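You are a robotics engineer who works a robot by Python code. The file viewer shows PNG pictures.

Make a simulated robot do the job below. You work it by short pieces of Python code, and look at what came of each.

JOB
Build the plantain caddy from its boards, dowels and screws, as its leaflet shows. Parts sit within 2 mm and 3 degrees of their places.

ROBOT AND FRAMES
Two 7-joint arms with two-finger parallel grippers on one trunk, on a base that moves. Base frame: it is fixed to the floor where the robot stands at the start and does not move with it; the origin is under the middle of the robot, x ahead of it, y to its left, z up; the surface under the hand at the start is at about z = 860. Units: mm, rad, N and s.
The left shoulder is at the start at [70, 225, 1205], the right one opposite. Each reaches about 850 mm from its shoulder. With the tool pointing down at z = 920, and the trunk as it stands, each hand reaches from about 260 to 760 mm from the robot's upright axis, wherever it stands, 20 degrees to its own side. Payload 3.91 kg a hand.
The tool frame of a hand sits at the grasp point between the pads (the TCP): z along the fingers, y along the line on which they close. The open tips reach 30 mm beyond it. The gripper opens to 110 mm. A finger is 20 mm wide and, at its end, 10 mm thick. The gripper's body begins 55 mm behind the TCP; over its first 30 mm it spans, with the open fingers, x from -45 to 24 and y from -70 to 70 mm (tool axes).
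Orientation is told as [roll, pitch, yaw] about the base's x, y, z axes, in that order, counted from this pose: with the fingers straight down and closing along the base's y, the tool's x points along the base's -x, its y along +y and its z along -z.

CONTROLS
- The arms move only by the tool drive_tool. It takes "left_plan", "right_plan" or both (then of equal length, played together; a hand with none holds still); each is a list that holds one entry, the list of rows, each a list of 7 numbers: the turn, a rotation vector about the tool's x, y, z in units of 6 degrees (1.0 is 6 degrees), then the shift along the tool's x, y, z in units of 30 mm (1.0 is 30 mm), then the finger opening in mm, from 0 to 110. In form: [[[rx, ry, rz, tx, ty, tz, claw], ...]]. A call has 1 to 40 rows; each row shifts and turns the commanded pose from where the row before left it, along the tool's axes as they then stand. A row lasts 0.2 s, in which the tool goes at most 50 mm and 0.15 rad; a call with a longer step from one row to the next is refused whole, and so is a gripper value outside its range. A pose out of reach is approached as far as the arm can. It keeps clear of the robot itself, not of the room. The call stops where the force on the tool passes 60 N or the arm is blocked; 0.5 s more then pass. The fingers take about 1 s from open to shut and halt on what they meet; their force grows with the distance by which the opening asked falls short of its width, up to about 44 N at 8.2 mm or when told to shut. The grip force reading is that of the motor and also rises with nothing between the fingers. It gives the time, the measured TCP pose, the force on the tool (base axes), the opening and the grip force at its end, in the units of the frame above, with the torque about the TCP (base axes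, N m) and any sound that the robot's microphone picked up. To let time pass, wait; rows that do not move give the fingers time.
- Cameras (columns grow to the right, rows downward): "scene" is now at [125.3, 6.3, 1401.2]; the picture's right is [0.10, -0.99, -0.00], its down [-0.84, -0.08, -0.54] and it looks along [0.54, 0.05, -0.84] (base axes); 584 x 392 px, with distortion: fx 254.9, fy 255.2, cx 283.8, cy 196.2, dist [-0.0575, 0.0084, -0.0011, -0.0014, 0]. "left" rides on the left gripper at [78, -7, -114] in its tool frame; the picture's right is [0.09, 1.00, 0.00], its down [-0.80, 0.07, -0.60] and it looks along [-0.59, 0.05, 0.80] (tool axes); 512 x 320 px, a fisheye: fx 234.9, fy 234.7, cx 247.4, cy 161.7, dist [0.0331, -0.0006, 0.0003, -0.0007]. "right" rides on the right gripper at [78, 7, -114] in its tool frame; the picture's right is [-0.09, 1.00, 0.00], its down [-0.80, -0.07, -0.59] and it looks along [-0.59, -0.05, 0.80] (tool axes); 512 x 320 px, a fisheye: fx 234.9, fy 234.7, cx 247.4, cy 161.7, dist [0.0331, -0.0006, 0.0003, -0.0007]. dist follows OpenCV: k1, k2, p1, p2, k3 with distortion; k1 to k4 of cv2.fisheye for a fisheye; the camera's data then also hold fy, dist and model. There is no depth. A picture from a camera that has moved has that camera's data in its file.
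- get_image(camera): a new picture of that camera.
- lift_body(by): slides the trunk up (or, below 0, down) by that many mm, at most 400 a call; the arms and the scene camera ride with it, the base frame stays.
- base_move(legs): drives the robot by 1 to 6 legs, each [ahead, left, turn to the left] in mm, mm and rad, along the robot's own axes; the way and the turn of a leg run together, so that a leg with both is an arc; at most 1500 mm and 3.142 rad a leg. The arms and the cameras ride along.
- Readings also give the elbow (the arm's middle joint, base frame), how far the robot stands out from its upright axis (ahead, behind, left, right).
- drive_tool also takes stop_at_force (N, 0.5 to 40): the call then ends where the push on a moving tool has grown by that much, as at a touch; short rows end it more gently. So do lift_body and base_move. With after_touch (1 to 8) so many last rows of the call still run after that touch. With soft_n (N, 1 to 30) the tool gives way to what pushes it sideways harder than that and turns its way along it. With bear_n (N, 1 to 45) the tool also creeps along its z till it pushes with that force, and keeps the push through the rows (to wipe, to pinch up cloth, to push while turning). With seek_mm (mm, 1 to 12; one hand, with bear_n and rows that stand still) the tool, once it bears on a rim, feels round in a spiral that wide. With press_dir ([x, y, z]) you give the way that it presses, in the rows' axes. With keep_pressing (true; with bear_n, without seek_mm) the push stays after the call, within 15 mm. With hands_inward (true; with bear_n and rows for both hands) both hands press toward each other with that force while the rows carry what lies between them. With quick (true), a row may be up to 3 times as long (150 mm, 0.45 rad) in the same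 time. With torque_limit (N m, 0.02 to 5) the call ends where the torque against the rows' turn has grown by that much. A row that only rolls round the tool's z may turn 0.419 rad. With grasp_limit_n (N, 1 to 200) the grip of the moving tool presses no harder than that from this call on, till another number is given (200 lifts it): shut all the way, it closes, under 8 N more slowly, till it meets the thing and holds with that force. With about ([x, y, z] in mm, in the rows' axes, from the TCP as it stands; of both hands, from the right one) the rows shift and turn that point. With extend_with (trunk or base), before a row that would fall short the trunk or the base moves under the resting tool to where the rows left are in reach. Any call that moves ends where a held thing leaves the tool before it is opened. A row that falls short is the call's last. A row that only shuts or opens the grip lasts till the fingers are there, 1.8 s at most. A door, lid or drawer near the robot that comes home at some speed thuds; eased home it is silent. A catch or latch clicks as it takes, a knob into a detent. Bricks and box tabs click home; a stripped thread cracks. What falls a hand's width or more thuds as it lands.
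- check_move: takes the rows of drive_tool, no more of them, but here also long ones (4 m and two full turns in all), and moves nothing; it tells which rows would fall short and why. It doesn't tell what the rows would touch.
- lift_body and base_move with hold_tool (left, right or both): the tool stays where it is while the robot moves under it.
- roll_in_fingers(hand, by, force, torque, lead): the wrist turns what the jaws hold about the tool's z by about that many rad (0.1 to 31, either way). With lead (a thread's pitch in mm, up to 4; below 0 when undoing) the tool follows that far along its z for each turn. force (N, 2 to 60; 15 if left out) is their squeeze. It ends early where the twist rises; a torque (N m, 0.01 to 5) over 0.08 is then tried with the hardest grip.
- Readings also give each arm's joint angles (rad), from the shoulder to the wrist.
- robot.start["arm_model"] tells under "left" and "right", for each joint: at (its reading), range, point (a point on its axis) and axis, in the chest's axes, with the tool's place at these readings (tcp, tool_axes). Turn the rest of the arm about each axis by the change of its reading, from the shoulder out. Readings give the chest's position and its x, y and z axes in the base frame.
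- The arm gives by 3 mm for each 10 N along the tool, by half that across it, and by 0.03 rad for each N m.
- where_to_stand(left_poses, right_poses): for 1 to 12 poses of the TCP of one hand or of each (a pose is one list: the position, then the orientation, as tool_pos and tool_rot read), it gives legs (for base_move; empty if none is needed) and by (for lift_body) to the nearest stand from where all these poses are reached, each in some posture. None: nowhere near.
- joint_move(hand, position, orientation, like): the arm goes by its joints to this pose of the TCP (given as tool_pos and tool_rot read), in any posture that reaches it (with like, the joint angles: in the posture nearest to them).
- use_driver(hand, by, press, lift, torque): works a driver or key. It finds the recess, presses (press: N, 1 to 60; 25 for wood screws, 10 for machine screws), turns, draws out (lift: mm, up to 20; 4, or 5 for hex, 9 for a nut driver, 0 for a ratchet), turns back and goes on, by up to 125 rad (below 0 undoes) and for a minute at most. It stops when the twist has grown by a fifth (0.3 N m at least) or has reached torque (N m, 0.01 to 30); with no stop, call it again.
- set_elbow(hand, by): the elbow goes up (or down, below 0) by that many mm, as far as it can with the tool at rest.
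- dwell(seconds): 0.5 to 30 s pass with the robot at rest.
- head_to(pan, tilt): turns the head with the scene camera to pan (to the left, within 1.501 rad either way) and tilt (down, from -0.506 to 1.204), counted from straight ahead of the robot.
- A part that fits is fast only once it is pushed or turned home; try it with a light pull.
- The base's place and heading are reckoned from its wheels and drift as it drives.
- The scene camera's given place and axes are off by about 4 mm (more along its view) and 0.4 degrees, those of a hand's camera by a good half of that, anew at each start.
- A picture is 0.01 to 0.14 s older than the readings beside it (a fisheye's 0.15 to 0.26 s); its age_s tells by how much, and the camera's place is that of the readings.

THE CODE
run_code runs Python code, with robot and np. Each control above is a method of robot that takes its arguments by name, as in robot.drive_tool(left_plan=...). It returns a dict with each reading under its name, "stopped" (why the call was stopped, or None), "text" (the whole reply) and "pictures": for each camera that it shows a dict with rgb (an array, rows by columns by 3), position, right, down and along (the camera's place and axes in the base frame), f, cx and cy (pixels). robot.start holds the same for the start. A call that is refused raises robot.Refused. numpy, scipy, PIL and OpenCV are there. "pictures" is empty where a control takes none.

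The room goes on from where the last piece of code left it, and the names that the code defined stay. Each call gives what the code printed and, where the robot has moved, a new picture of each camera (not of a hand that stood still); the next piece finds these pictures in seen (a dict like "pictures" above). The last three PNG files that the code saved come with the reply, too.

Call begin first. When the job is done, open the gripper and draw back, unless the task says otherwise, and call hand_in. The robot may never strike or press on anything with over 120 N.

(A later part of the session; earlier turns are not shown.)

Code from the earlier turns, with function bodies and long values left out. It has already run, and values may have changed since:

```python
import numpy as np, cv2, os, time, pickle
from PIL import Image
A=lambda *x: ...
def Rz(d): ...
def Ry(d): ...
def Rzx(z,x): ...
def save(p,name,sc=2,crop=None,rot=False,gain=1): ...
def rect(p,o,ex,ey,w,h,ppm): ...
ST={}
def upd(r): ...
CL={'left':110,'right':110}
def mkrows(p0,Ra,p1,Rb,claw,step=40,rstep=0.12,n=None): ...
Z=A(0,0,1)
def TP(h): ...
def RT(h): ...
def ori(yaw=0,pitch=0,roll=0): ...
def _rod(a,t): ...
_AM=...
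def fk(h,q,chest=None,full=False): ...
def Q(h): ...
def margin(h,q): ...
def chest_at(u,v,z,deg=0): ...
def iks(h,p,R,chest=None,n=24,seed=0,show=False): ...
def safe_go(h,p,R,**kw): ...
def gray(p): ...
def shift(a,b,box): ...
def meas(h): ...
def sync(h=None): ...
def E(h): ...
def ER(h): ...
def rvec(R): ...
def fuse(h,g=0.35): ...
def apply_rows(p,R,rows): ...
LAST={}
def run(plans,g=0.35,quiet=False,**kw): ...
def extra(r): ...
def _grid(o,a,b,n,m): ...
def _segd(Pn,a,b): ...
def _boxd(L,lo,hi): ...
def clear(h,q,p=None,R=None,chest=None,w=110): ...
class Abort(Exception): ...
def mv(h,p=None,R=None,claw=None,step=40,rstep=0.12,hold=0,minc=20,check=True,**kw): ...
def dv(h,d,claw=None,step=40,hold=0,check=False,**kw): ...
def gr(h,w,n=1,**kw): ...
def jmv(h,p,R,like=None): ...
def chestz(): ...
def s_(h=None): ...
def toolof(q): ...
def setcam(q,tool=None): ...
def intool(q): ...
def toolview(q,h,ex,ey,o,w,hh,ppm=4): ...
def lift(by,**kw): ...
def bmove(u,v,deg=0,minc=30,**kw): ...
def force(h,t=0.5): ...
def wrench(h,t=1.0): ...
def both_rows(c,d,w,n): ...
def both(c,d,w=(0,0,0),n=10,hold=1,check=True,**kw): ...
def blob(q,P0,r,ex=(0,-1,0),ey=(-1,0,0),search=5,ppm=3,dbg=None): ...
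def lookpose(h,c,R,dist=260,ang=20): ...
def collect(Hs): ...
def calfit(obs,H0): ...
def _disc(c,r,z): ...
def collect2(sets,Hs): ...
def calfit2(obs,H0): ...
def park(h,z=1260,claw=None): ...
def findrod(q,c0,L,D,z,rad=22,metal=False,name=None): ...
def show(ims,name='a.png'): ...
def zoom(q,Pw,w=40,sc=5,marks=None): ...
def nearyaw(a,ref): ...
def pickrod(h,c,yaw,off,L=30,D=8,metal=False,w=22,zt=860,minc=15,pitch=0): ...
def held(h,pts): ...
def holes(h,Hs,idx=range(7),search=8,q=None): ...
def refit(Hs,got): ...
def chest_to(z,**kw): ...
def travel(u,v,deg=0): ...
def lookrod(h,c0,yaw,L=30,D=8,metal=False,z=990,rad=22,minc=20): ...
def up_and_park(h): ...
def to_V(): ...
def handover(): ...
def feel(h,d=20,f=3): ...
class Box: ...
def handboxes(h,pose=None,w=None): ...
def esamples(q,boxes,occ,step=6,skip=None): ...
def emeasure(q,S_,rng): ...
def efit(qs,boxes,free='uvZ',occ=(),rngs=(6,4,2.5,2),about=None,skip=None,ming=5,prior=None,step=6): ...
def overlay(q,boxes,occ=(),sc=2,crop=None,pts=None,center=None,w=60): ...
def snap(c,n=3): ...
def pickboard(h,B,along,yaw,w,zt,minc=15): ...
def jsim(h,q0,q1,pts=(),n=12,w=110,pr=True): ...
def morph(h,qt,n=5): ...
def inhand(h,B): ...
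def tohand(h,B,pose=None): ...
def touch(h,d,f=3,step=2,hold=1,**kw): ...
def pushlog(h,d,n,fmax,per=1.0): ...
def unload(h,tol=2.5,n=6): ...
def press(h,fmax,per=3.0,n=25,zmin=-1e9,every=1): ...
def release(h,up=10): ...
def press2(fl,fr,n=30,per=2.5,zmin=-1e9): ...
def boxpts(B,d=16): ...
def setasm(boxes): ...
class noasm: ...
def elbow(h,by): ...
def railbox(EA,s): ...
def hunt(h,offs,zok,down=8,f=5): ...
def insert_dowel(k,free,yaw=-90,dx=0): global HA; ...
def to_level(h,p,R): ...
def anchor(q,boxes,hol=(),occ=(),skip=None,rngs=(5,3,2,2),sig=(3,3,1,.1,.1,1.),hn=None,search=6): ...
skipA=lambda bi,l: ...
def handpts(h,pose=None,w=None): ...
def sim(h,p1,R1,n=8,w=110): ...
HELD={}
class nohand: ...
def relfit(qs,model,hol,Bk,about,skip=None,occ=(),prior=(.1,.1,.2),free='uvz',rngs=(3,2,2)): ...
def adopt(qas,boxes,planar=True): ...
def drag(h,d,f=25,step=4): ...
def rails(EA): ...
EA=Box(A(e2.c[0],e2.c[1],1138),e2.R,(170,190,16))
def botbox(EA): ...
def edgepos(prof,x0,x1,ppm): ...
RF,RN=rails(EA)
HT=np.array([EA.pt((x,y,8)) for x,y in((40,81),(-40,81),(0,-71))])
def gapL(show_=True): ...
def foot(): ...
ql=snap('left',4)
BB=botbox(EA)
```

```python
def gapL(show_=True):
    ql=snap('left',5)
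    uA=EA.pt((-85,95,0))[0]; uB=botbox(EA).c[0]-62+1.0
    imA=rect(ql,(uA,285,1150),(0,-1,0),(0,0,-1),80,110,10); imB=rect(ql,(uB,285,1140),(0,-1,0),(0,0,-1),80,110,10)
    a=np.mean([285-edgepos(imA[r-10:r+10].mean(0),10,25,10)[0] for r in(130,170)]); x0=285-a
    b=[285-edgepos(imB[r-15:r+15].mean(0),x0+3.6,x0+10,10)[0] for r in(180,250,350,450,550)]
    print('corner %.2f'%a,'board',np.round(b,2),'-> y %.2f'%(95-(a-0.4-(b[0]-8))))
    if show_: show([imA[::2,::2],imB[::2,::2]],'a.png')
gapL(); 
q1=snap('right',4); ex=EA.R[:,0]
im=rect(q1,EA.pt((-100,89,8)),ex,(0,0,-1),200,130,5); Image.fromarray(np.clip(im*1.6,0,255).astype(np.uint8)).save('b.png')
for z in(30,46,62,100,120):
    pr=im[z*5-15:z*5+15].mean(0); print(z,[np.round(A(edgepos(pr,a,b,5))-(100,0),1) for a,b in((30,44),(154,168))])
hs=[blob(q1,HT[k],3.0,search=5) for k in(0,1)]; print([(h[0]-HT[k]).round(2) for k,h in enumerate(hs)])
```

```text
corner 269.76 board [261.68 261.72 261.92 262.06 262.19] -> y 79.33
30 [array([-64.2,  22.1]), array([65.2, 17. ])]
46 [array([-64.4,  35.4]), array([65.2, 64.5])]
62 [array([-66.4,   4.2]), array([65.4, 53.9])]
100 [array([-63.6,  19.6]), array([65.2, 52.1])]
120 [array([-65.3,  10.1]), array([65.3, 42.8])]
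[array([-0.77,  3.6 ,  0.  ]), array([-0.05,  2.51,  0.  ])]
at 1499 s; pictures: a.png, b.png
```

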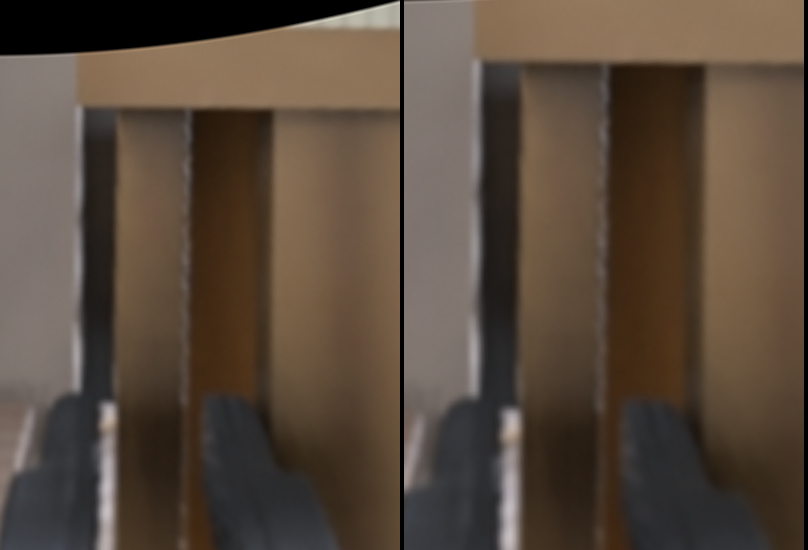

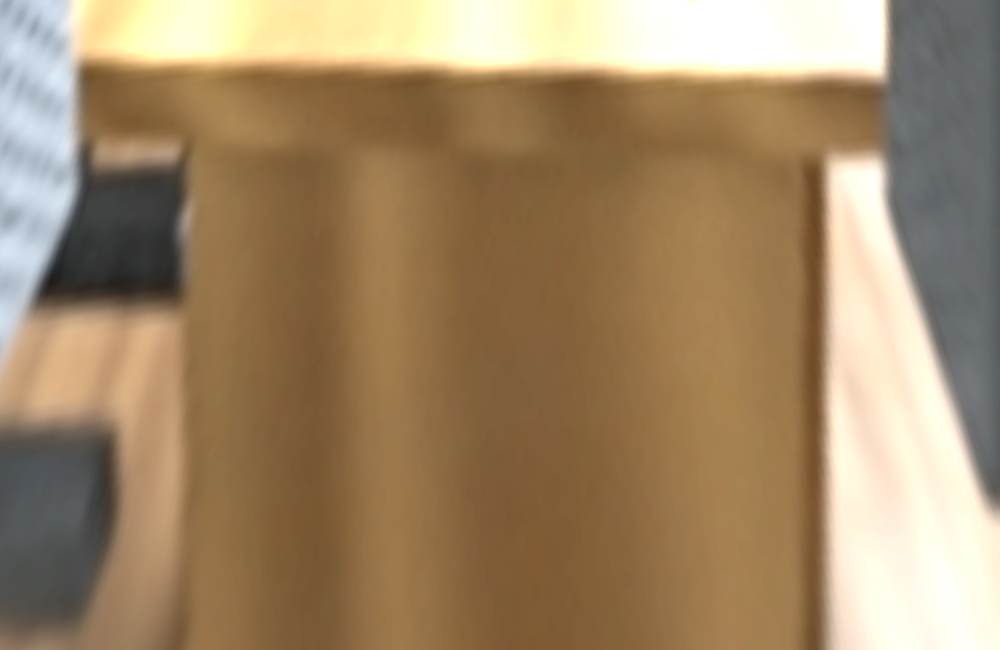

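```python
def topholes(q=None,idx=(0,1)):
    q=snap('right',4) if q is None else q
    hs=[blob(q,HT[k],3.0,search=7) for k in idx]; print('holes',[(h[0]-HT[k]).round(2)[:2] for k,h in zip(idx,hs)],'cam',q['position'].round(1)); return q
topholes(); print(wrench('left',2)); topholes()
dv('left',(-20,0,0),step=5,hold=2); s_(); q1=topholes(); gapL(False); foot()
Image.fromarray(overlay(q1,[EA,RF,RN,BB],sc=5,crop=(140,50,370,190))).save('b.png')
```

```text
holes [array([-0.77,  3.6 ]), array([-0.05,  2.52])] cam [ 447.3  386.3 1313.7]
(array([-0.42, -0.41,  0.2 ]), array([0.02, 0.03, 0.  ]))
holes [array([-0.8 ,  3.71]), array([-0.16,  2.58])] cam [ 447.4  386.3 1313.7]
L [ 315.3  254.6 1057.7] rpy [140.   89.7 -40.7] F [ 0.1 -0.2 -0.6] M [0.01 0.01 0.  ] w 20.5 g 0.1 q [ 0.24  0.04 -1.38  1.37  1.32 -0.19 -2.9 ] (14, 'asm/fing')
R [ 438.2  309.7 1199.1] rpy [  0.1   0.1 -90.1] F [-0.5  0.9  0.8] M [ 0.02  0.   -0.02] w 109.9 g 0.0 q [ 1.98 -0.17 -2.33  0.89 -1.14  0.81 -2.05] (41, 'asm/fing')
holes [array([-0.42,  3.95]), array([0.46, 2.83])] cam [ 447.5  386.2 1313.6]
corner 269.98 board [262.13 262.28 262.32 262.43 262.88] -> y 79.55
foot [np.float64(89.7), np.float64(89.9), np.float64(99.5)] top edge [np.float64(98.0), np.float64(98.7), np.float64(99.4)]
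at 1503 s; pictures: scene, left, a.png, b.png
```

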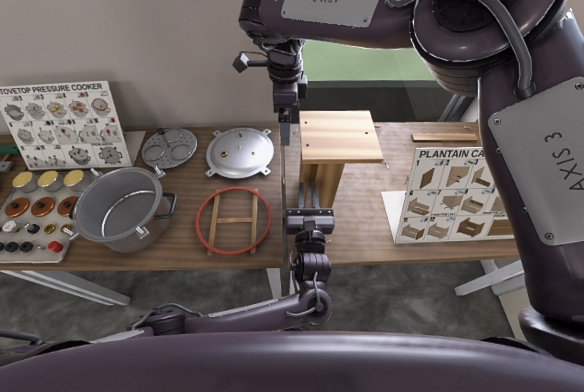

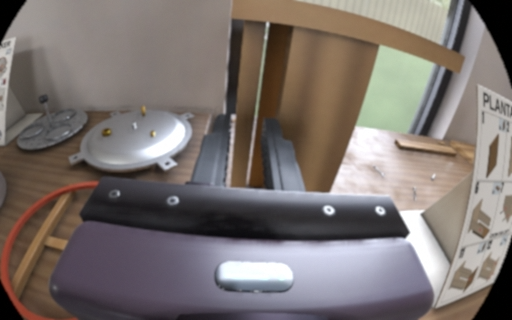

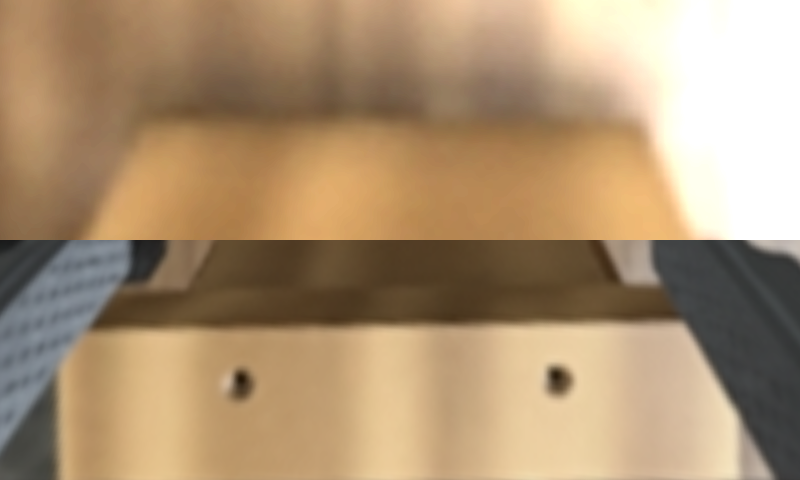

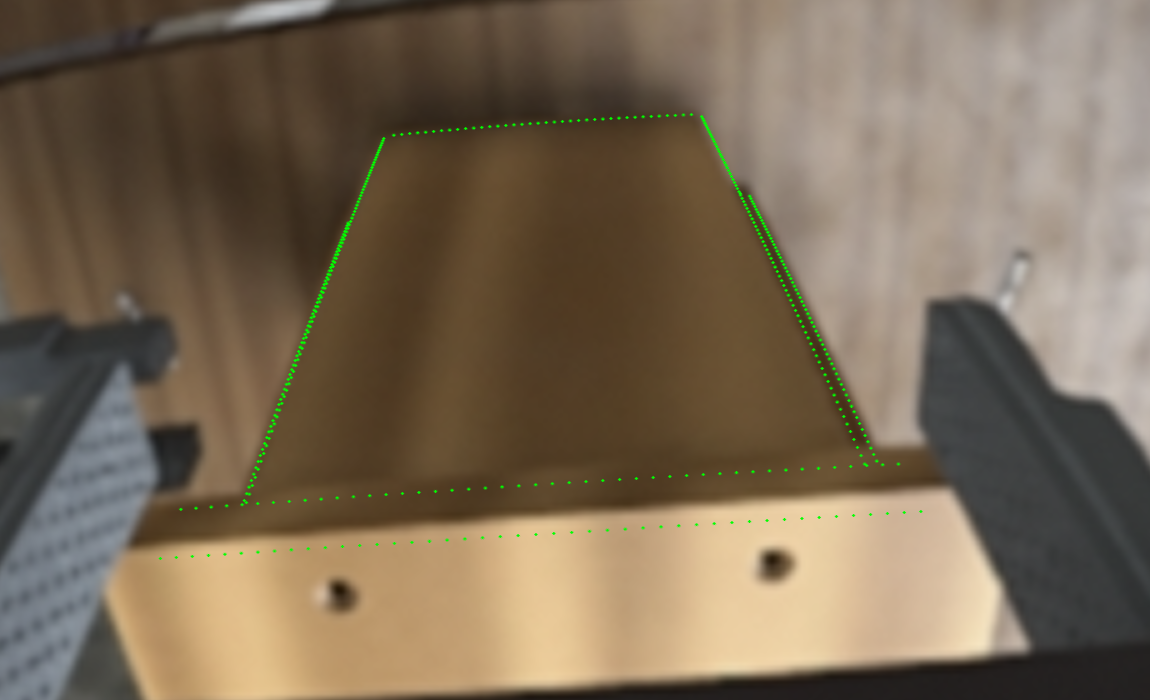

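```python
qa=topholes(); qla=snap('left',4); upd(robot.dwell(seconds=20)); qb=topholes(); qlb=snap('left',4); gapL(False)
d=np.abs(qa['rgb'].astype(float)-qb['rgb']).sum(2)*3; d2=np.abs(qla['rgb'].astype(float)-qlb['rgb']).sum(2)*3
save(np.clip(np.vstack([d[:200],d2[:200]]),0,255).astype(np.uint8),'a.png',2)
```

```text
holes [array([-0.42,  3.95]), array([0.46, 2.84])] cam [ 447.5  386.2 1313.6]
holes [array([-0.85,  3.73]), array([-0.2 ,  2.58])] cam [ 447.3  386.3 1313.7]
corner 270.20 board [262.28 262.44 262.59 262.74 263.12] -> y 79.48
at 1523 s; pictures: scene, a.png
```

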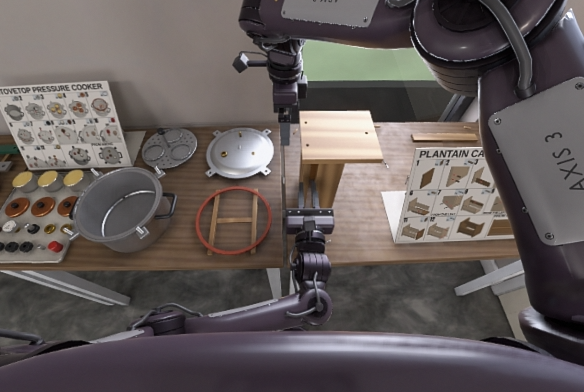

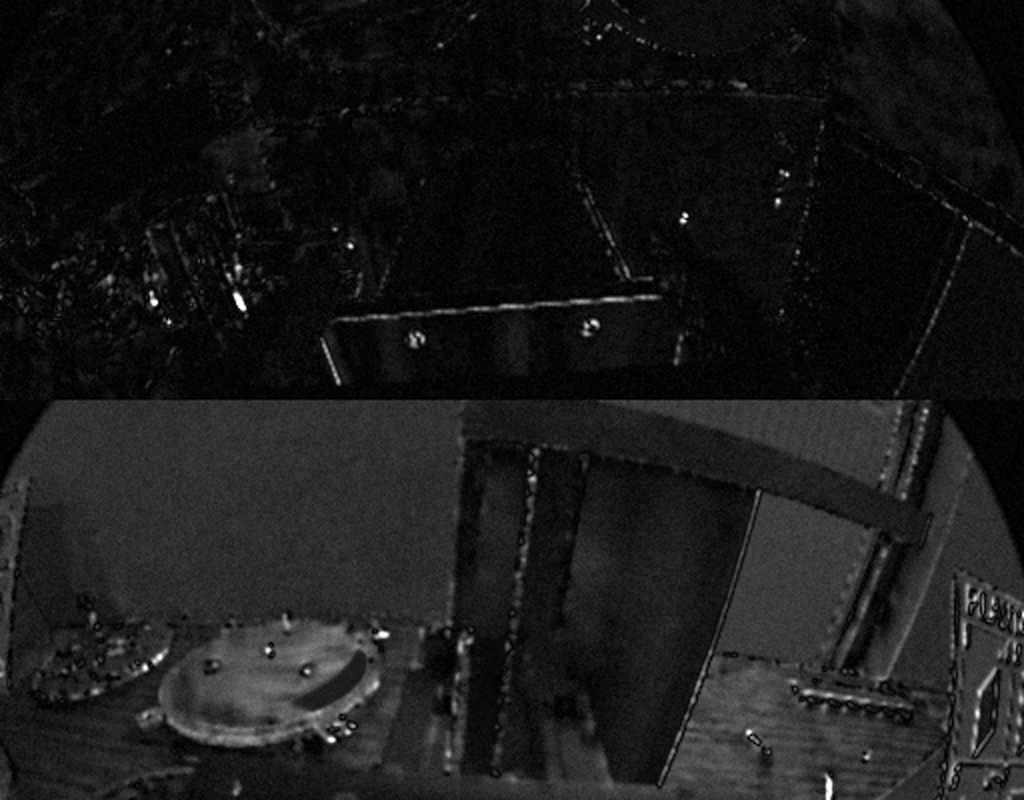

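```python
qt=intool(snap('left',4))
ims=[]
for x in(10,):
    im=rect(qt,(x,-45,45),(0,1,0),(0,0,-1),90,90,8); im=np.clip(im*2.0,0,255).astype(np.uint8)
    for z in range(-40,41,10): cv2.line(im,(0,(45-z)*8),(25,(45-z)*8),(255,255,0),1); cv2.putText(im,str(z),(27,(45-z)*8+4),0,.45,(255,255,0),1)
    for y in range(-40,41,5): cv2.line(im,((45+y)*8,0),((45+y)*8,20),(255,255,0),1); cv2.putText(im,str(y),((45+y)*8-10,35),0,.4,(255,255,0),1)
    ims.append(im)
show(ims,'a.png')
q=snap('right',4); Image.fromarray(np.clip(zoom(q,E('left'),45,8)*1.8,0,255).astype(np.uint8)).save('b.png')
```

```text
at 1523 s; pictures: a.png, b.png
```

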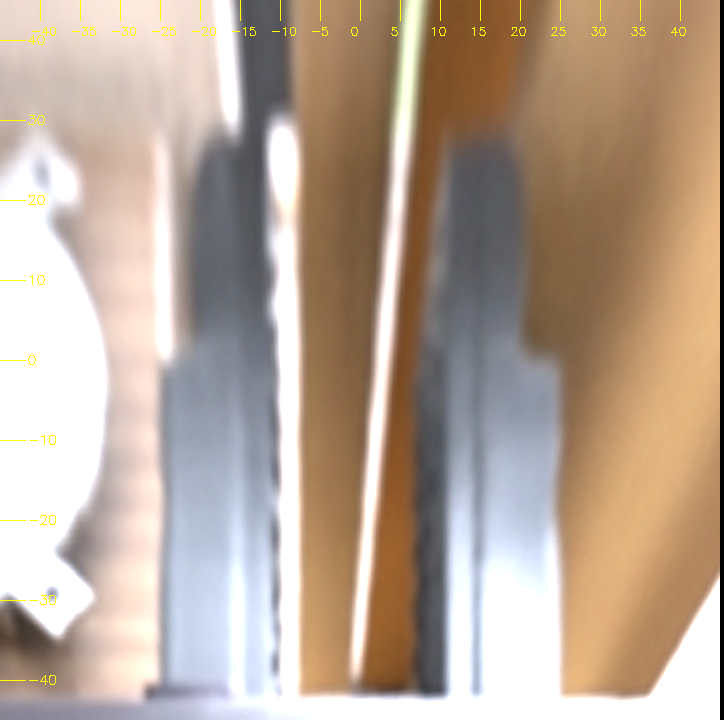

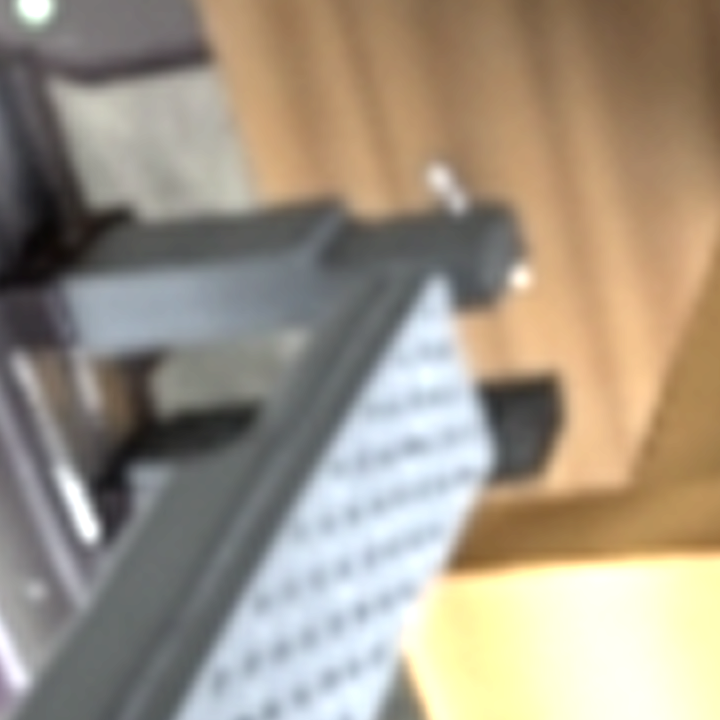

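```python
EA=Box((438.7,175.7,1138),Rz(-0.13),(170,190,16)); RF,RN=rails(EA); BB=botbox(EA); setasm([EA,RF,RN,BB])
HT=np.array([EA.pt((x,y,8)) for x,y in((40,81),(-40,81),(0,-71))])
def slow(h,p,R,n=4,hold=2,claw=None):
    c=CL[h] if claw is None else claw
    return run({h:mkrows(E(h),ER(h),A(p),R,c,n=n)+[[0,0,0,0,0,0,c]]*hold},g=0)
def footv(q):
    im=rect(q,EA.pt((-70,110,-278)),EA.R[:,0],-EA.R[:,1],140,45,4).astype(np.float32); 
    g=(im[...,0]-im[...,2])/(im.sum(2)+1)*600; g=np.dstack([g]*3)
    return [round(110-edgepos(g[:,c-40:c+40].mean(1),12,32,4)[0],2) for c in(90,200,360,470)]
gr('left',22); mv('left',(335,255,1058),ER('left'),step=6,hold=3,check=False)
qt=snap('left',3); pt=qt['tool'][0]; gapL(False); print('tool',pt.round(2))
Image.fromarray(zoom(qt,(377,254,1075),70,5)).save('a.png'); print('foot',footv(snap('right',4)))
```

```text
corner 270.56 board [263.88 263.78 263.86 263.8  263.88] -> y 80.73
tool [ 335.27  255.22 1056.96]
foot [np.float64(91.28), np.float64(90.42), np.float64(87.14), np.float64(85.76)]
at 1525 s; pictures: scene, left, a.png
```

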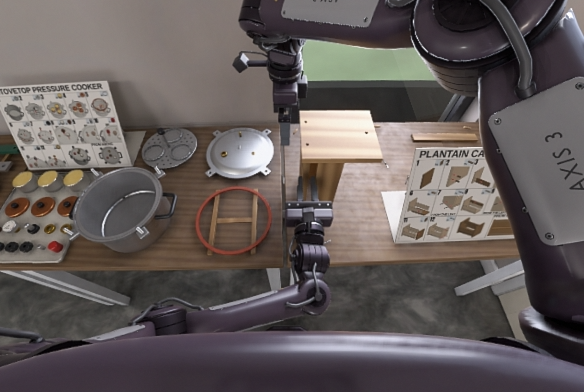

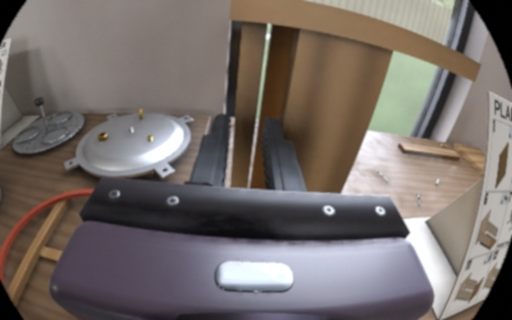

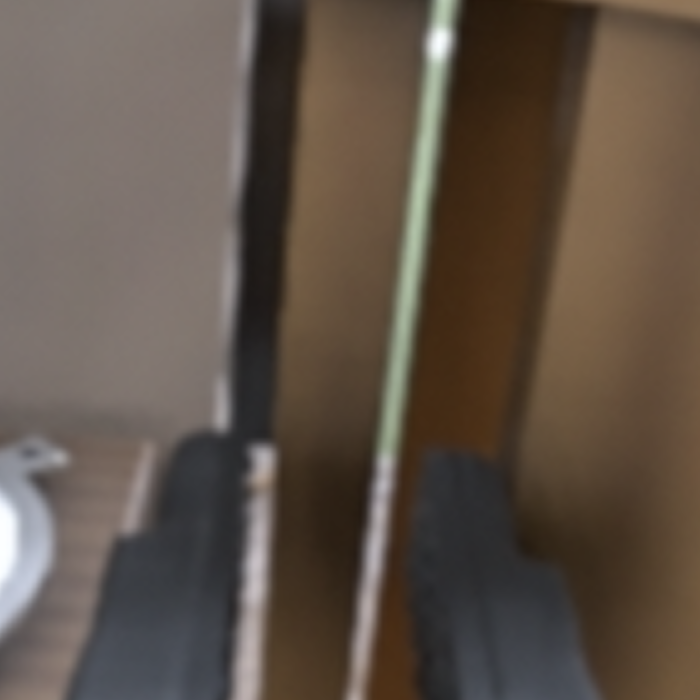

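```python
def gap1():
    ql=snap('left',1)
    uA=EA.pt((-85,95,0))[0]; uB=botbox(EA).c[0]-62+1.0
    imA=rect(ql,(uA,285,1150),(0,-1,0),(0,0,-1),80,110,10); imB=rect(ql,(uB,285,1140),(0,-1,0),(0,0,-1),80,110,10)
    a=np.mean([285-edgepos(imA[r-10:r+10].mean(0),10,25,10)[0] for r in(130,170)]); x0=285-a
    b=[285-edgepos(imB[r-30:r+30].mean(0),x0+3.6,x0+10,10)[0] for r in(180,550)]
    return np.round([a]+b,1)
for i in range(8):
    print(gap1(),end=' '); upd(robot.dwell(seconds=0.5+0.13*i))
print(); q1=topholes(); foot(); s_()
Image.fromarray(overlay(q1,[EA,RF,RN,BB],sc=5,crop=(140,50,370,190))).save('b.png')
```

```text
[270.6 263.8 263.9] [270.5 263.8 263.9] [270.7 263.9 264. ] [270.5 263.7 263.8] [270.6 263.9 264. ] [270.6 263.8 263.9] [270.6 263.8 263.9] [270.6 263.8 263.9] 
holes [array([ 3.13, -0.2 ]), array([3.72, 0.49])] cam [ 447.3  386.3 1313.7]
foot [np.float64(87.1), np.float64(86.7), np.float64(97.8)] top edge [np.float64(95.9), np.float64(95.5), np.float64(95.1)]
L [ 335.4  254.9 1058. ] rpy [110.4  89.7 -70.1] F [0.1 0.2 0.2] M [-0.01 -0.02  0.  ] w 21.4 g 0.0 q [ 0.27  0.03 -1.35  1.34  1.28 -0.2  -2.88] (0, 'asm/fing')
R [ 437.9  309.8 1199.2] rpy [  0.1   0.1 -90.1] F [ 0.4 -0.   0.2] M [ 0.01  0.02 -0.04] w 109.9 g 0.1 q [ 1.98 -0.17 -2.33  0.9  -1.14  0.81 -2.05] (39, 'asm/fing')
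at 1533 s; pictures: scene, left, a.png, b.png
```

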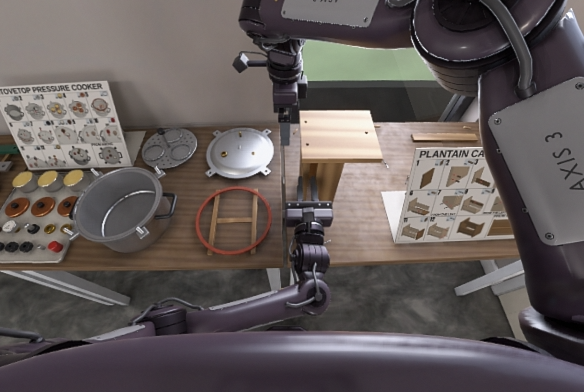

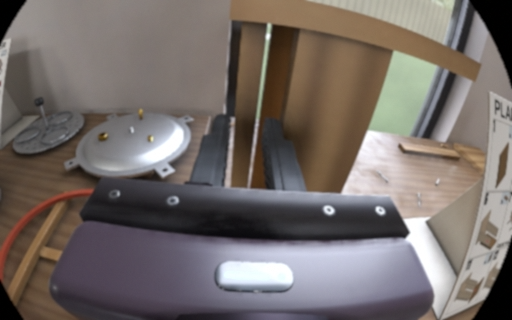

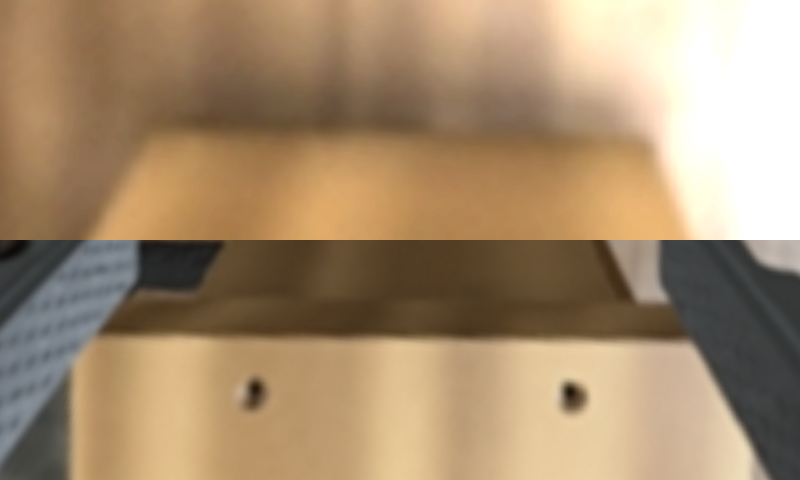

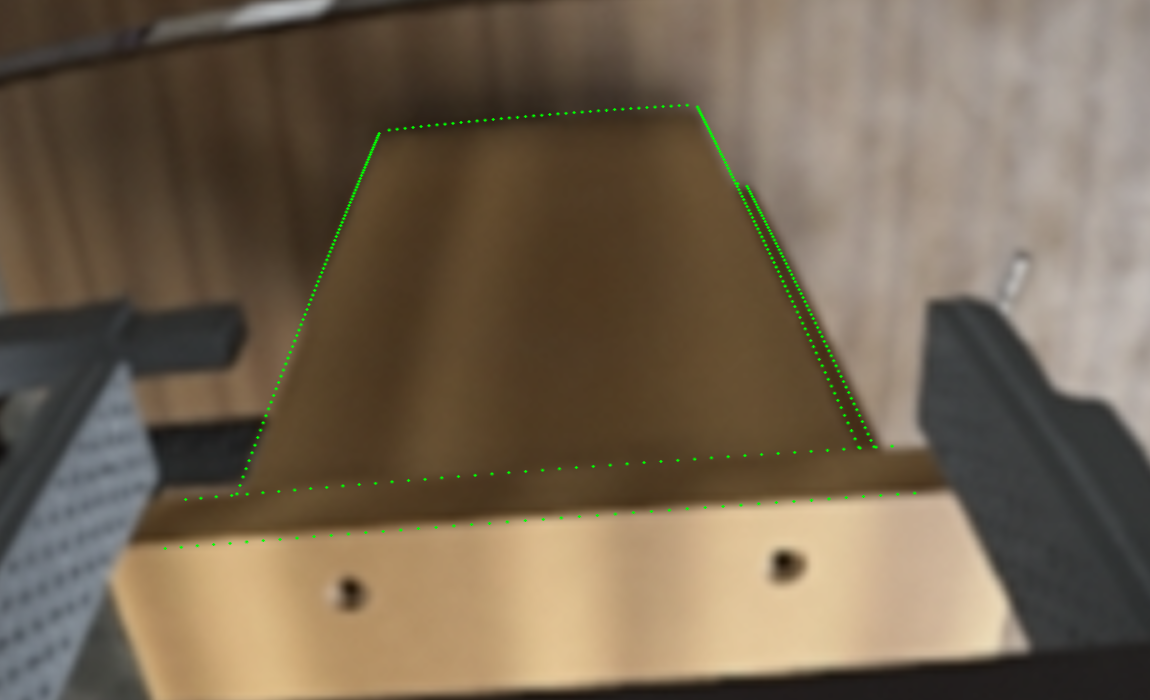

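```python
print(_AM['left']['rg'].round(2).tolist())
slow('left',E('left')+A(-2,3,0),ER('left'),n=4); slow('left',E('left')+A(-16,1,0),ER('left'),n=8); s_('left'); topholes(); gapL(False)
mv('left',(300,270,1060),None,step=8,hold=2,check=False); topholes(); s_('left')
ql=snap('left',4); Image.fromarray(overlay(ql,[EA,RF,RN,BB],sc=4,crop=(190,0,470,190))).save('a.png')
```

```text
[[-1.15, 2.97], [-0.4, 2.57], [-2.57, 2.57], [0.03, 2.51], [-1.47, 1.47], [-2.01, 2.01], [-3.0, 3.0]]
L [ 316.3  258.  1058.6] rpy [107.6  89.8 -72.9] F [-0.3  0.9 -1.4] M [-0.03 -0.02 -0.01] w 21.4 g 0.1 q [ 0.24  0.05 -1.38  1.39  1.31 -0.19 -2.9 ] (14, 'asm/fing')
holes [array([ 3.35, -0.24]), array([3.97, 0.55])] cam [ 447.4  386.3 1313.7]
corner 272.65 board [265.07 265.22 265.08 265.25 265.26] -> y 79.82
holes [array([ 3.32, -0.35]), array([3.89, 0.42])] cam [ 447.4  386.3 1313.6]
L [ 300.3  268.6 1060.4] rpy [112.4  89.7 -68.3] F [ 0.2 -0.4  0.6] M [-0.01 -0.02 -0.01] w 21.4 g 0.0 q [ 0.21  0.1  -1.4   1.46  1.35 -0.18 -2.93] (33, 'asm/fing')
at 1537 s; pictures: scene, left, a.png
```

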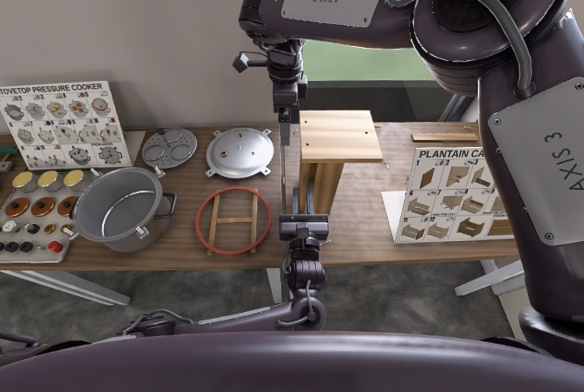

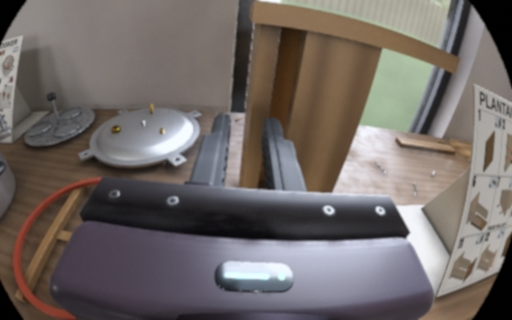

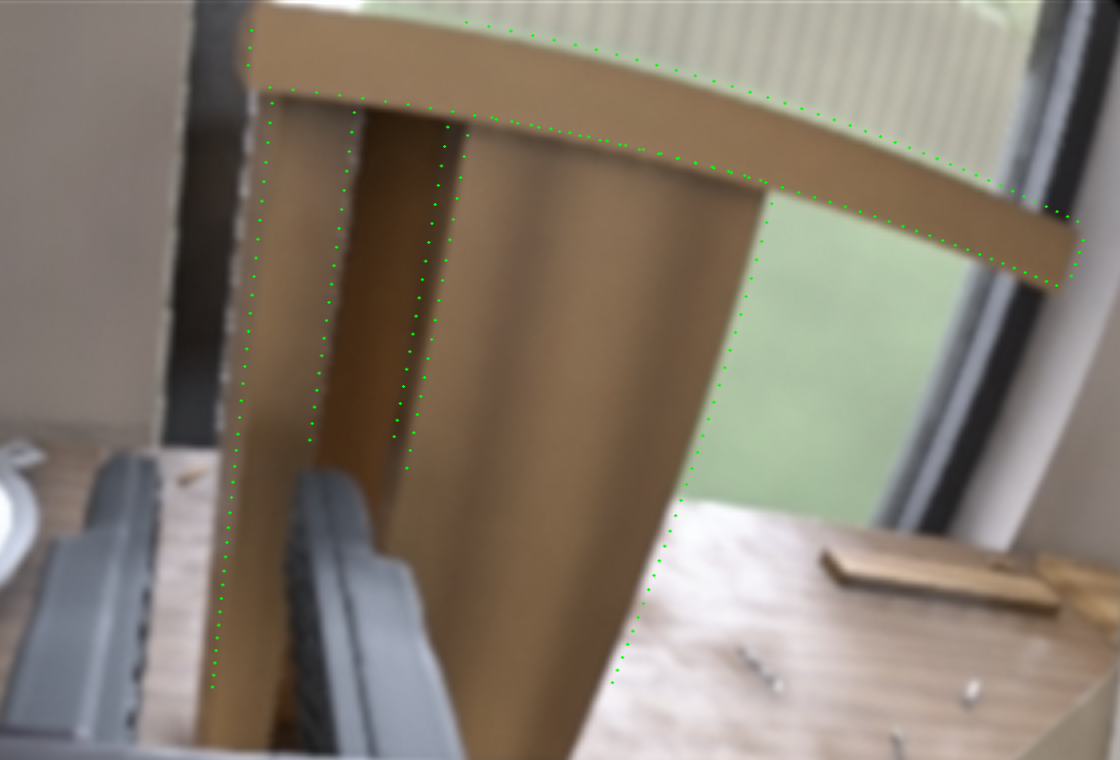

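```python
EA=Box((442.2,175.9,1138),Rz(-0.65),(170,190,16)); RF,RN=rails(EA); BB=botbox(EA); setasm([EA,RF,RN,BB]); HELD['left']=None
HT=np.array([EA.pt((x,y,8)) for x,y in((40,81),(-40,81),(0,-71))])
mv('right',(430,270,1260),ori(200)); mv('right',(380,150,1270),ori(120)); park('right'); s_('right')
mv('left',(300,340,1075),None,step=15,hold=1); s_('left')
mv('left',(330,370,1130),Rzx((0.62,-0.55,-0.5),(0,0,1)),step=20); s_('left')
```

```text
R [ 261.7   79.9 1262.2] rpy [-15.2  -0.1  89.9] F [-0.1  0.2  0.4] M [-0.01 -0.02  0.02] w 109.9 g 0.1 q [ 2.42  0.99 -2.12  2.23 -1.35  0.21  1.18] (111, 'asm/fing')
L [ 300.4  339.8 1072.8] rpy [119.6  89.8 -60.6] F [-0.5  0.9 -0.2] M [0.   0.01 0.  ] w 21.4 g 0.0 q [ 0.16  0.33 -1.33  1.7   1.29 -0.18 -2.94] (67, 'asm/fing')
L [ 330.8  368.7 1130.6] rpy [ -0.3  59.  138. ] F [-0.1  1.1  0.9] M [-0.01 -0.02 -0.02] w 21.4 g 0.0 q [ 0.58  0.98 -1.    2.14 -0.35 -0.5  -1.99] (63, 'asm/fing')
at 1550 s; pictures: scene, right, left
```

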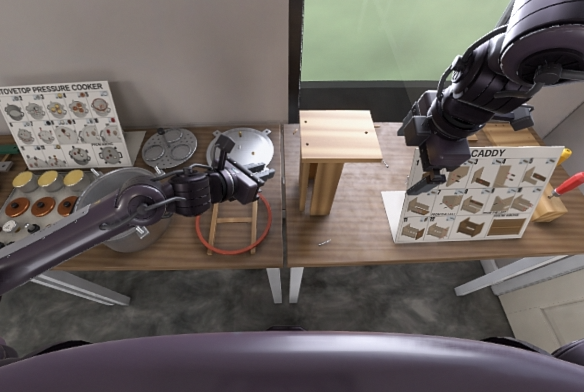

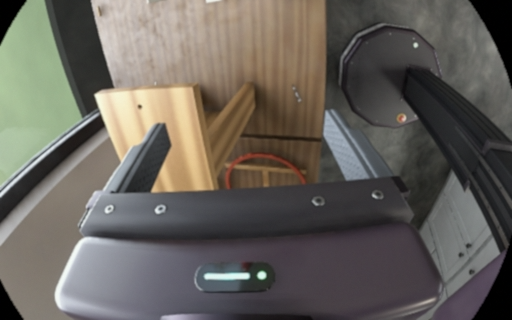

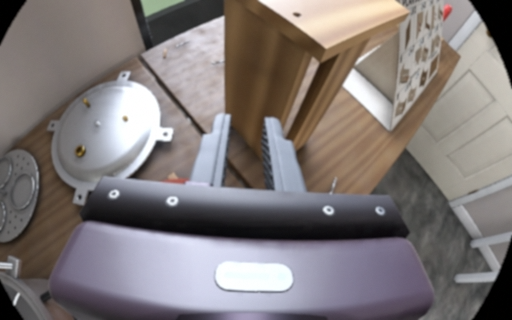

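```python
elbow('left',110); elbow('left',110); s_('left')
def Rp(yaw,a): return ori(yaw)@Ry(-a)
def Rins(az,a):
    """tool points along azimuth az (deg), a degrees down, camera up"""
    d=A(np.cos(np.radians(az)),np.sin(np.radians(az)),0); return Rzx(d*np.cos(np.radians(a))-Z*np.sin(np.radians(a)),Z)
for b in [(-100,130,1330),(-100,200,1330),(-140,160,1300),(-80,100,1380)]:
    ch=chest_at(*b); print(b)
    for nm,p,R in [('pick',(258,205,890),Rp(-66,25))]+[('ins%d az%d'%(k,az),HT[k]+A(0,0,45)-Rins(az,28)[:,2]*25,Rins(az,28)) for k in(0,1) for az in(-50,-75)]:
        o=iks('left',p,R,ch,n=8); print('  ',nm,[(round(x[0],2),x[1].round(1).tolist()) for x in o[:2]])
```

```text
elbow [  71.  784. 1364.] [ 1.38  1.03 -1.91  2.15 -0.06 -0.46 -1.72] 
elbow [ 117.  732. 1465.] [ 1.91  0.75 -2.56  2.14  0.25 -0.48 -1.46] 
L [ 330.9  368.5 1130.7] rpy [ -0.2  59.1 138.1] F [ 0.6  0.2 -0.5] M [ 0.03 -0.01  0.  ] w 21.4 g 0.1 q [ 1.91  0.75 -2.56  2.14  0.25 -0.48 -1.46] (62, 'asm/fing')
(-100, 130, 1330)
   pick [(np.float64(0.49), [0.7, 0.9, -1.4, 2.0, -0.8, -0.5, 1.1])]
   ins0 az-50 [(np.float64(0.57), [0.8, 1.1, -0.7, 1.9, -0.8, -0.0, -1.8]), (np.float64(0.55), [1.1, 1.2, -1.1, 2.0, -0.7, 0.0, -1.7])]
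   ins0 az-75 [(np.float64(0.83), [1.6, 1.1, -1.6, 1.6, -0.6, 0.6, -2.0]), (np.float64(0.53), [1.2, 1.0, -1.1, 1.6, -0.9, 0.5, -2.1])]
   ins1 az-50 [(np.float64(0.26), [0.4, 1.2, -0.3, 2.2, -0.8, -0.0, -1.7]), (np.float64(0.25), [1.0, 1.4, -1.0, 2.3, -0.6, 0.0, -1.6])]
   ins1 az-75 [(np.float64(0.57), [1.0, 1.2, -0.9, 1.9, -0.9, 0.5, -2.0]), (np.float64(0.54), [1.5, 1.3, -1.5, 2.0, -0.6, 0.6, -1.9])]
(-100, 200, 1330)
   pick [(np.float64(0.55), [0.7, 0.7, -1.3, 1.9, -0.9, -0.7, 1.2]), (np.float64(0.3), [-0.2, -0.1, -0.2, 1.9, -1.1, -1.3, 0.1])]
   ins0 az-50 [(np.float64(0.56), [0.9, 0.9, -0.8, 2.0, -0.9, -0.2, -1.8]), (np.float64(0.53), [1.5, 1.0, -1.5, 2.0, -0.5, -0.1, -1.6])]
   ins0 az-75 [(np.float64(0.83), [1.6, 0.9, -1.5, 1.7, -0.6, 0.5, -1.9]), (np.float64(0.17), [-1.0, 2.4, 0.6, 1.7, 0.2, 0.6, -1.4])]
   ins1 az-50 [(np.float64(0.26), [0.7, 1.0, -0.6, 2.3, -0.9, -0.3, -1.7]), (np.float64(0.24), [1.0, 1.2, -1.0, 2.3, -0.7, -0.2, -1.6])]
   ins1 az-75 [(np.float64(0.53), [1.0, 1.1, -0.9, 2.0, -0.9, 0.3, -1.9]), (np.float64(0.5), [1.5, 1.2, -1.5, 2.0, -0.6, 0.4, -1.8])]
(-140, 160, 1300)
   pick [(np.float64(0.54), [0.9, 0.8, -1.5, 1.9, -0.9, -0.5, 1.3]), (np.float64(0.08), [-0.3, -0.3, -0.3, 2.0, 0.6, -1.6, -1.6])]
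   ins0 az-50 [(np.float64(0.69), [1.6, 1.0, -1.5, 1.8, -0.6, 0.1, -1.6]), (np.float64(0.59), [1.1, 0.9, -0.9, 1.8, -0.9, -0.0, -1.8])]
   ins0 az-75 [(np.float64(0.82), [1.7, 0.9, -1.6, 1.5, -0.6, 0.7, -1.9]), (np.float64(0.16), [-1.0, 2.4, 0.6, 1.5, 0.2, 0.7, -1.4])]
   ins1 az-50 [(np.float64(0.4), [0.9, 1.1, -0.6, 2.1, -0.9, -0.1, -1.6]), (np.float64(0.38), [1.2, 1.2, -1.0, 2.1, -0.7, -0.0, -1.6])]
   ins1 az-75 [(np.float64(0.68), [1.6, 1.1, -1.5, 1.8, -0.6, 0.5, -1.9]), (np.float64(0.61), [1.3, 1.1, -1.1, 1.8, -0.9, 0.5, -2.0])]
(-80, 100, 1380)
   pick [(np.float64(0.56), [0.6, 1.0, -1.4, 2.0, -0.6, -0.5, 0.9]), (np.float64(0.35), [-0.3, 0.3, -0.2, 1.9, -1.1, -0.9, 0.3])]
   ins0 az-50 [(np.float64(0.53), [0.5, 1.1, -0.5, 2.0, -0.8, 0.0, -1.9]), (np.float64(0.51), [1.0, 1.3, -1.1, 2.0, -0.5, 0.1, -1.8])]
   ins0 az-75 [(np.float64(0.84), [1.5, 1.2, -1.6, 1.7, -0.6, 0.7, -2.1]), (np.float64(0.24), [-0.9, 2.3, 0.4, 1.7, 0.3, 0.7, -1.5])]
   ins1 az-50 [(np.float64(0.25), [-0.1, 1.1, 0.1, 2.3, -0.8, -0.0, -1.9]), (np.float64(0.23), [0.8, 1.6, -1.0, 2.3, -0.4, 0.1, -1.8])]
   ins1 az-75 [(np.float64(0.55), [0.7, 1.3, -0.7, 2.0, -0.8, 0.5, -2.1]), (np.float64(0.53), [1.4, 1.4, -1.5, 2.0, -0.6, 0.6, -2.0])]
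at 1554 s; pictures: scene
```

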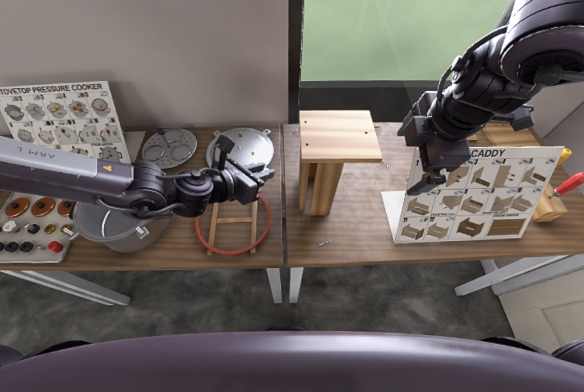

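```python
mv('left',(260,420,1200),ori(-190),claw=40); mv('left',(250,420,1200),ori(-100)); 
bmove(-140,210,0); chest_to(1340); s_()
mv('left',(235,270,1050),ori(-66)); 
mv('left',(255,200,960),ori(-66),hold=3); s_('left')
q=snap('left',4); c,a,sc=findrod(q,(263,191),44,4.5,863,rad=22,metal=True); print(c,a,sc)
show([LAST['rod'],zoom(q,c,45,5)])
```

```text
base [-141.96  211.65   -0.16] None
L [ 274.9  317.8 1134. ] rpy [  -0.2    0.  -100. ] F [-0.2  0.1 -0.6] M [-0.01 -0.01  0.05] w 39.7 g 0.0 q [ 2.11  0.55 -1.99  2.03 -1.26  0.35  1.26] (59, 'asm/body')
R [ 288.4  -21.6 1195.1] rpy [-15.2  -0.1  90. ] F [-0.1 -0.6  0. ] M [-0.   -0.04 -0.02] w 109.9 g 0.0 q [ 2.43  0.99 -2.14  2.23 -1.33  0.21  1.18] (69, 'leaf/fing')
L [256.2 201.1 960.3] rpy [ -0.1   0.1 -66.2] F [-0.4 -0.6  0. ] M [-0.03 -0.    0.01] w 39.7 g 0.0 q [ 1.66  0.12 -2.06  1.71 -1.09  0.02  1.99] (47, 'asm/body')
[264.   185.67 863.  ] 114.0 0.3757242262363434
at 1566 s; pictures: scene, right, left, a.png
```

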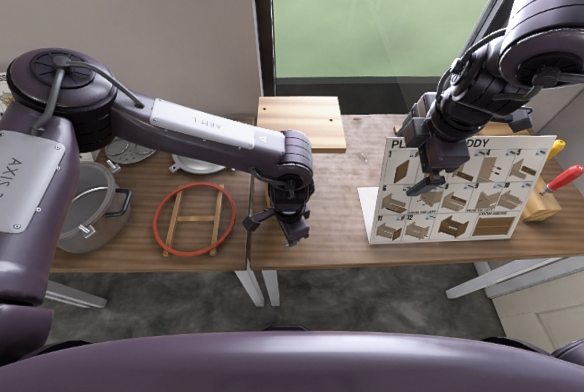

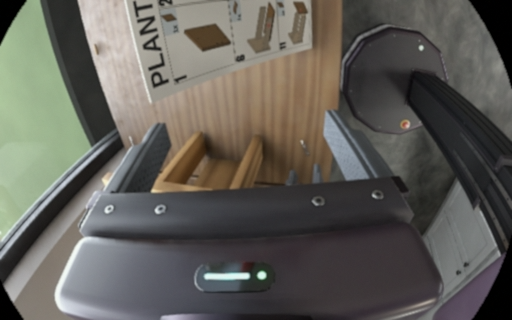

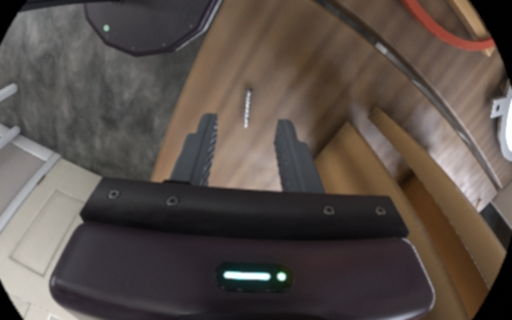

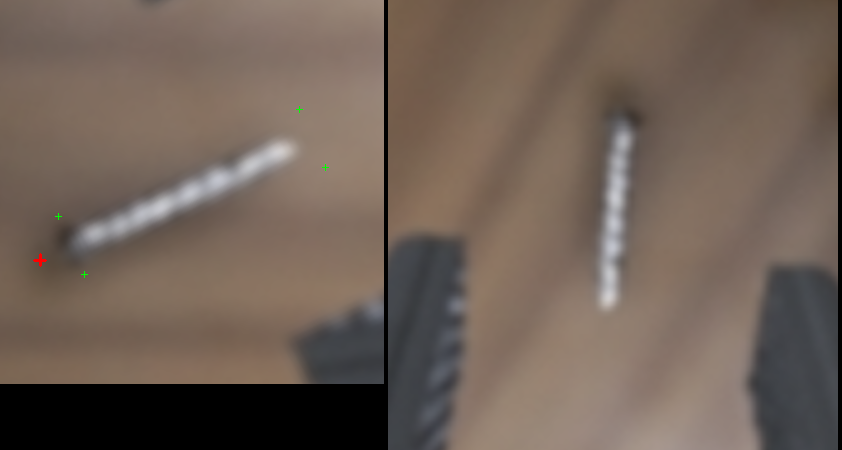

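```python
def dirv(a): return A(np.cos(np.radians(a)),np.sin(np.radians(a)),0)
def screwpose(c,yaw,a,hgt,fromc=13):
    R=Rp(yaw,a); corner=A(c[0],c[1],860+hgt)+dirv(yaw+180)*fromc; return corner-R@A(10,0,30),R
p,R=screwpose(c,-66,25,22); mv('left',p,R,claw=30,step=20,hold=3); s_('left')
q=snap('left',5); c,a,sc=findrod(q,c,43,4.2,863,rad=7,metal=True); print(c,a,sc)
show([LAST['rod'],zoom(q,c,45,7)])
```

```text
L [256.8 201.5 914.3] rpy [  0.  -25.1 -66.3] F [-0.6  0.3 -0.3] M [ 0.   -0.02  0.01] w 29.4 g 0.1 q [ 1.51  0.44 -2.17  1.88 -0.53 -0.32  1.68] (55, 'asm/body')
[262.17 188.5  863.  ] 111.0 0.3118895888328552
at 1568 s; pictures: scene, left, a.png
```

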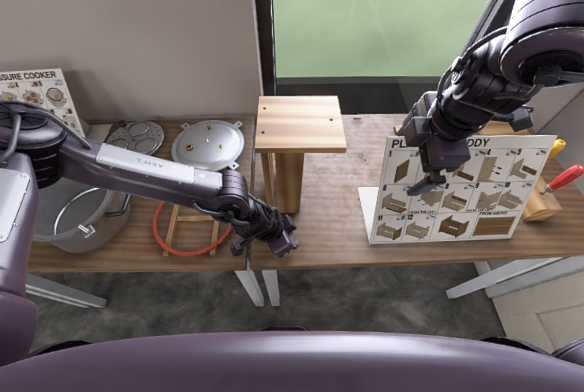

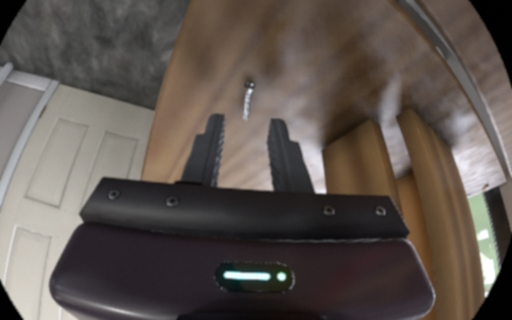

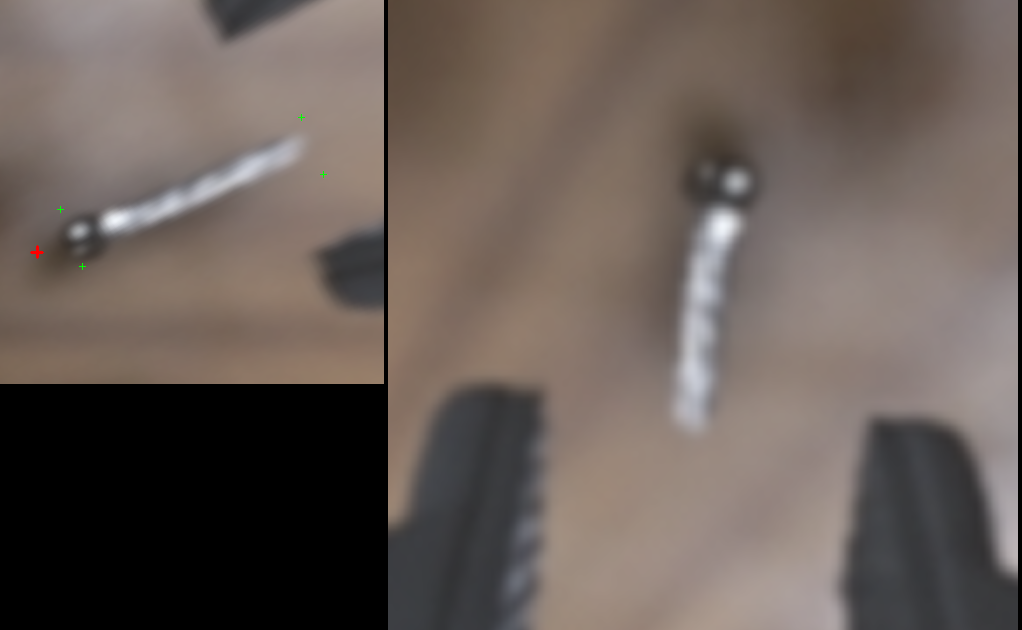

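```python
p,R=screwpose(c,-67,25,6,12); mv('left',p,R,claw=20,step=6,hold=3); 
s=touch('left',(0,0,-12),2.5,1); print('touch',bool(s),(TP('left')+RT('left')@A(10,0,30)).round(1))
dv('left',(0,0,0.2),hold=1); q0=snap('left',3); gr('left',0); print(ST['left_gripper_width'],ST['left_grasp_force']); q1=snap('left',3)
dv('left',(0,0,25),step=8,hold=2); s_('left'); q2=snap('left',3)
show([zoom(intool(x),(5,0,28),32,6) for x in(q0,q1,q2)])
```

```text
touch True [258.2 197.8 860.2]
2.6 44.1
L [255.4 199.8 917.2] rpy [  0.3 -24.9 -66.8] F [ 0.5  0.4 -1.3] M [-0.01  0.02 -0.06] w 2.6 g 44.2 q [ 1.5   0.45 -2.15  1.89 -0.55 -0.33  1.67] (56, 'asm/body')
at 1574 s; pictures: scene, left, a.png
```

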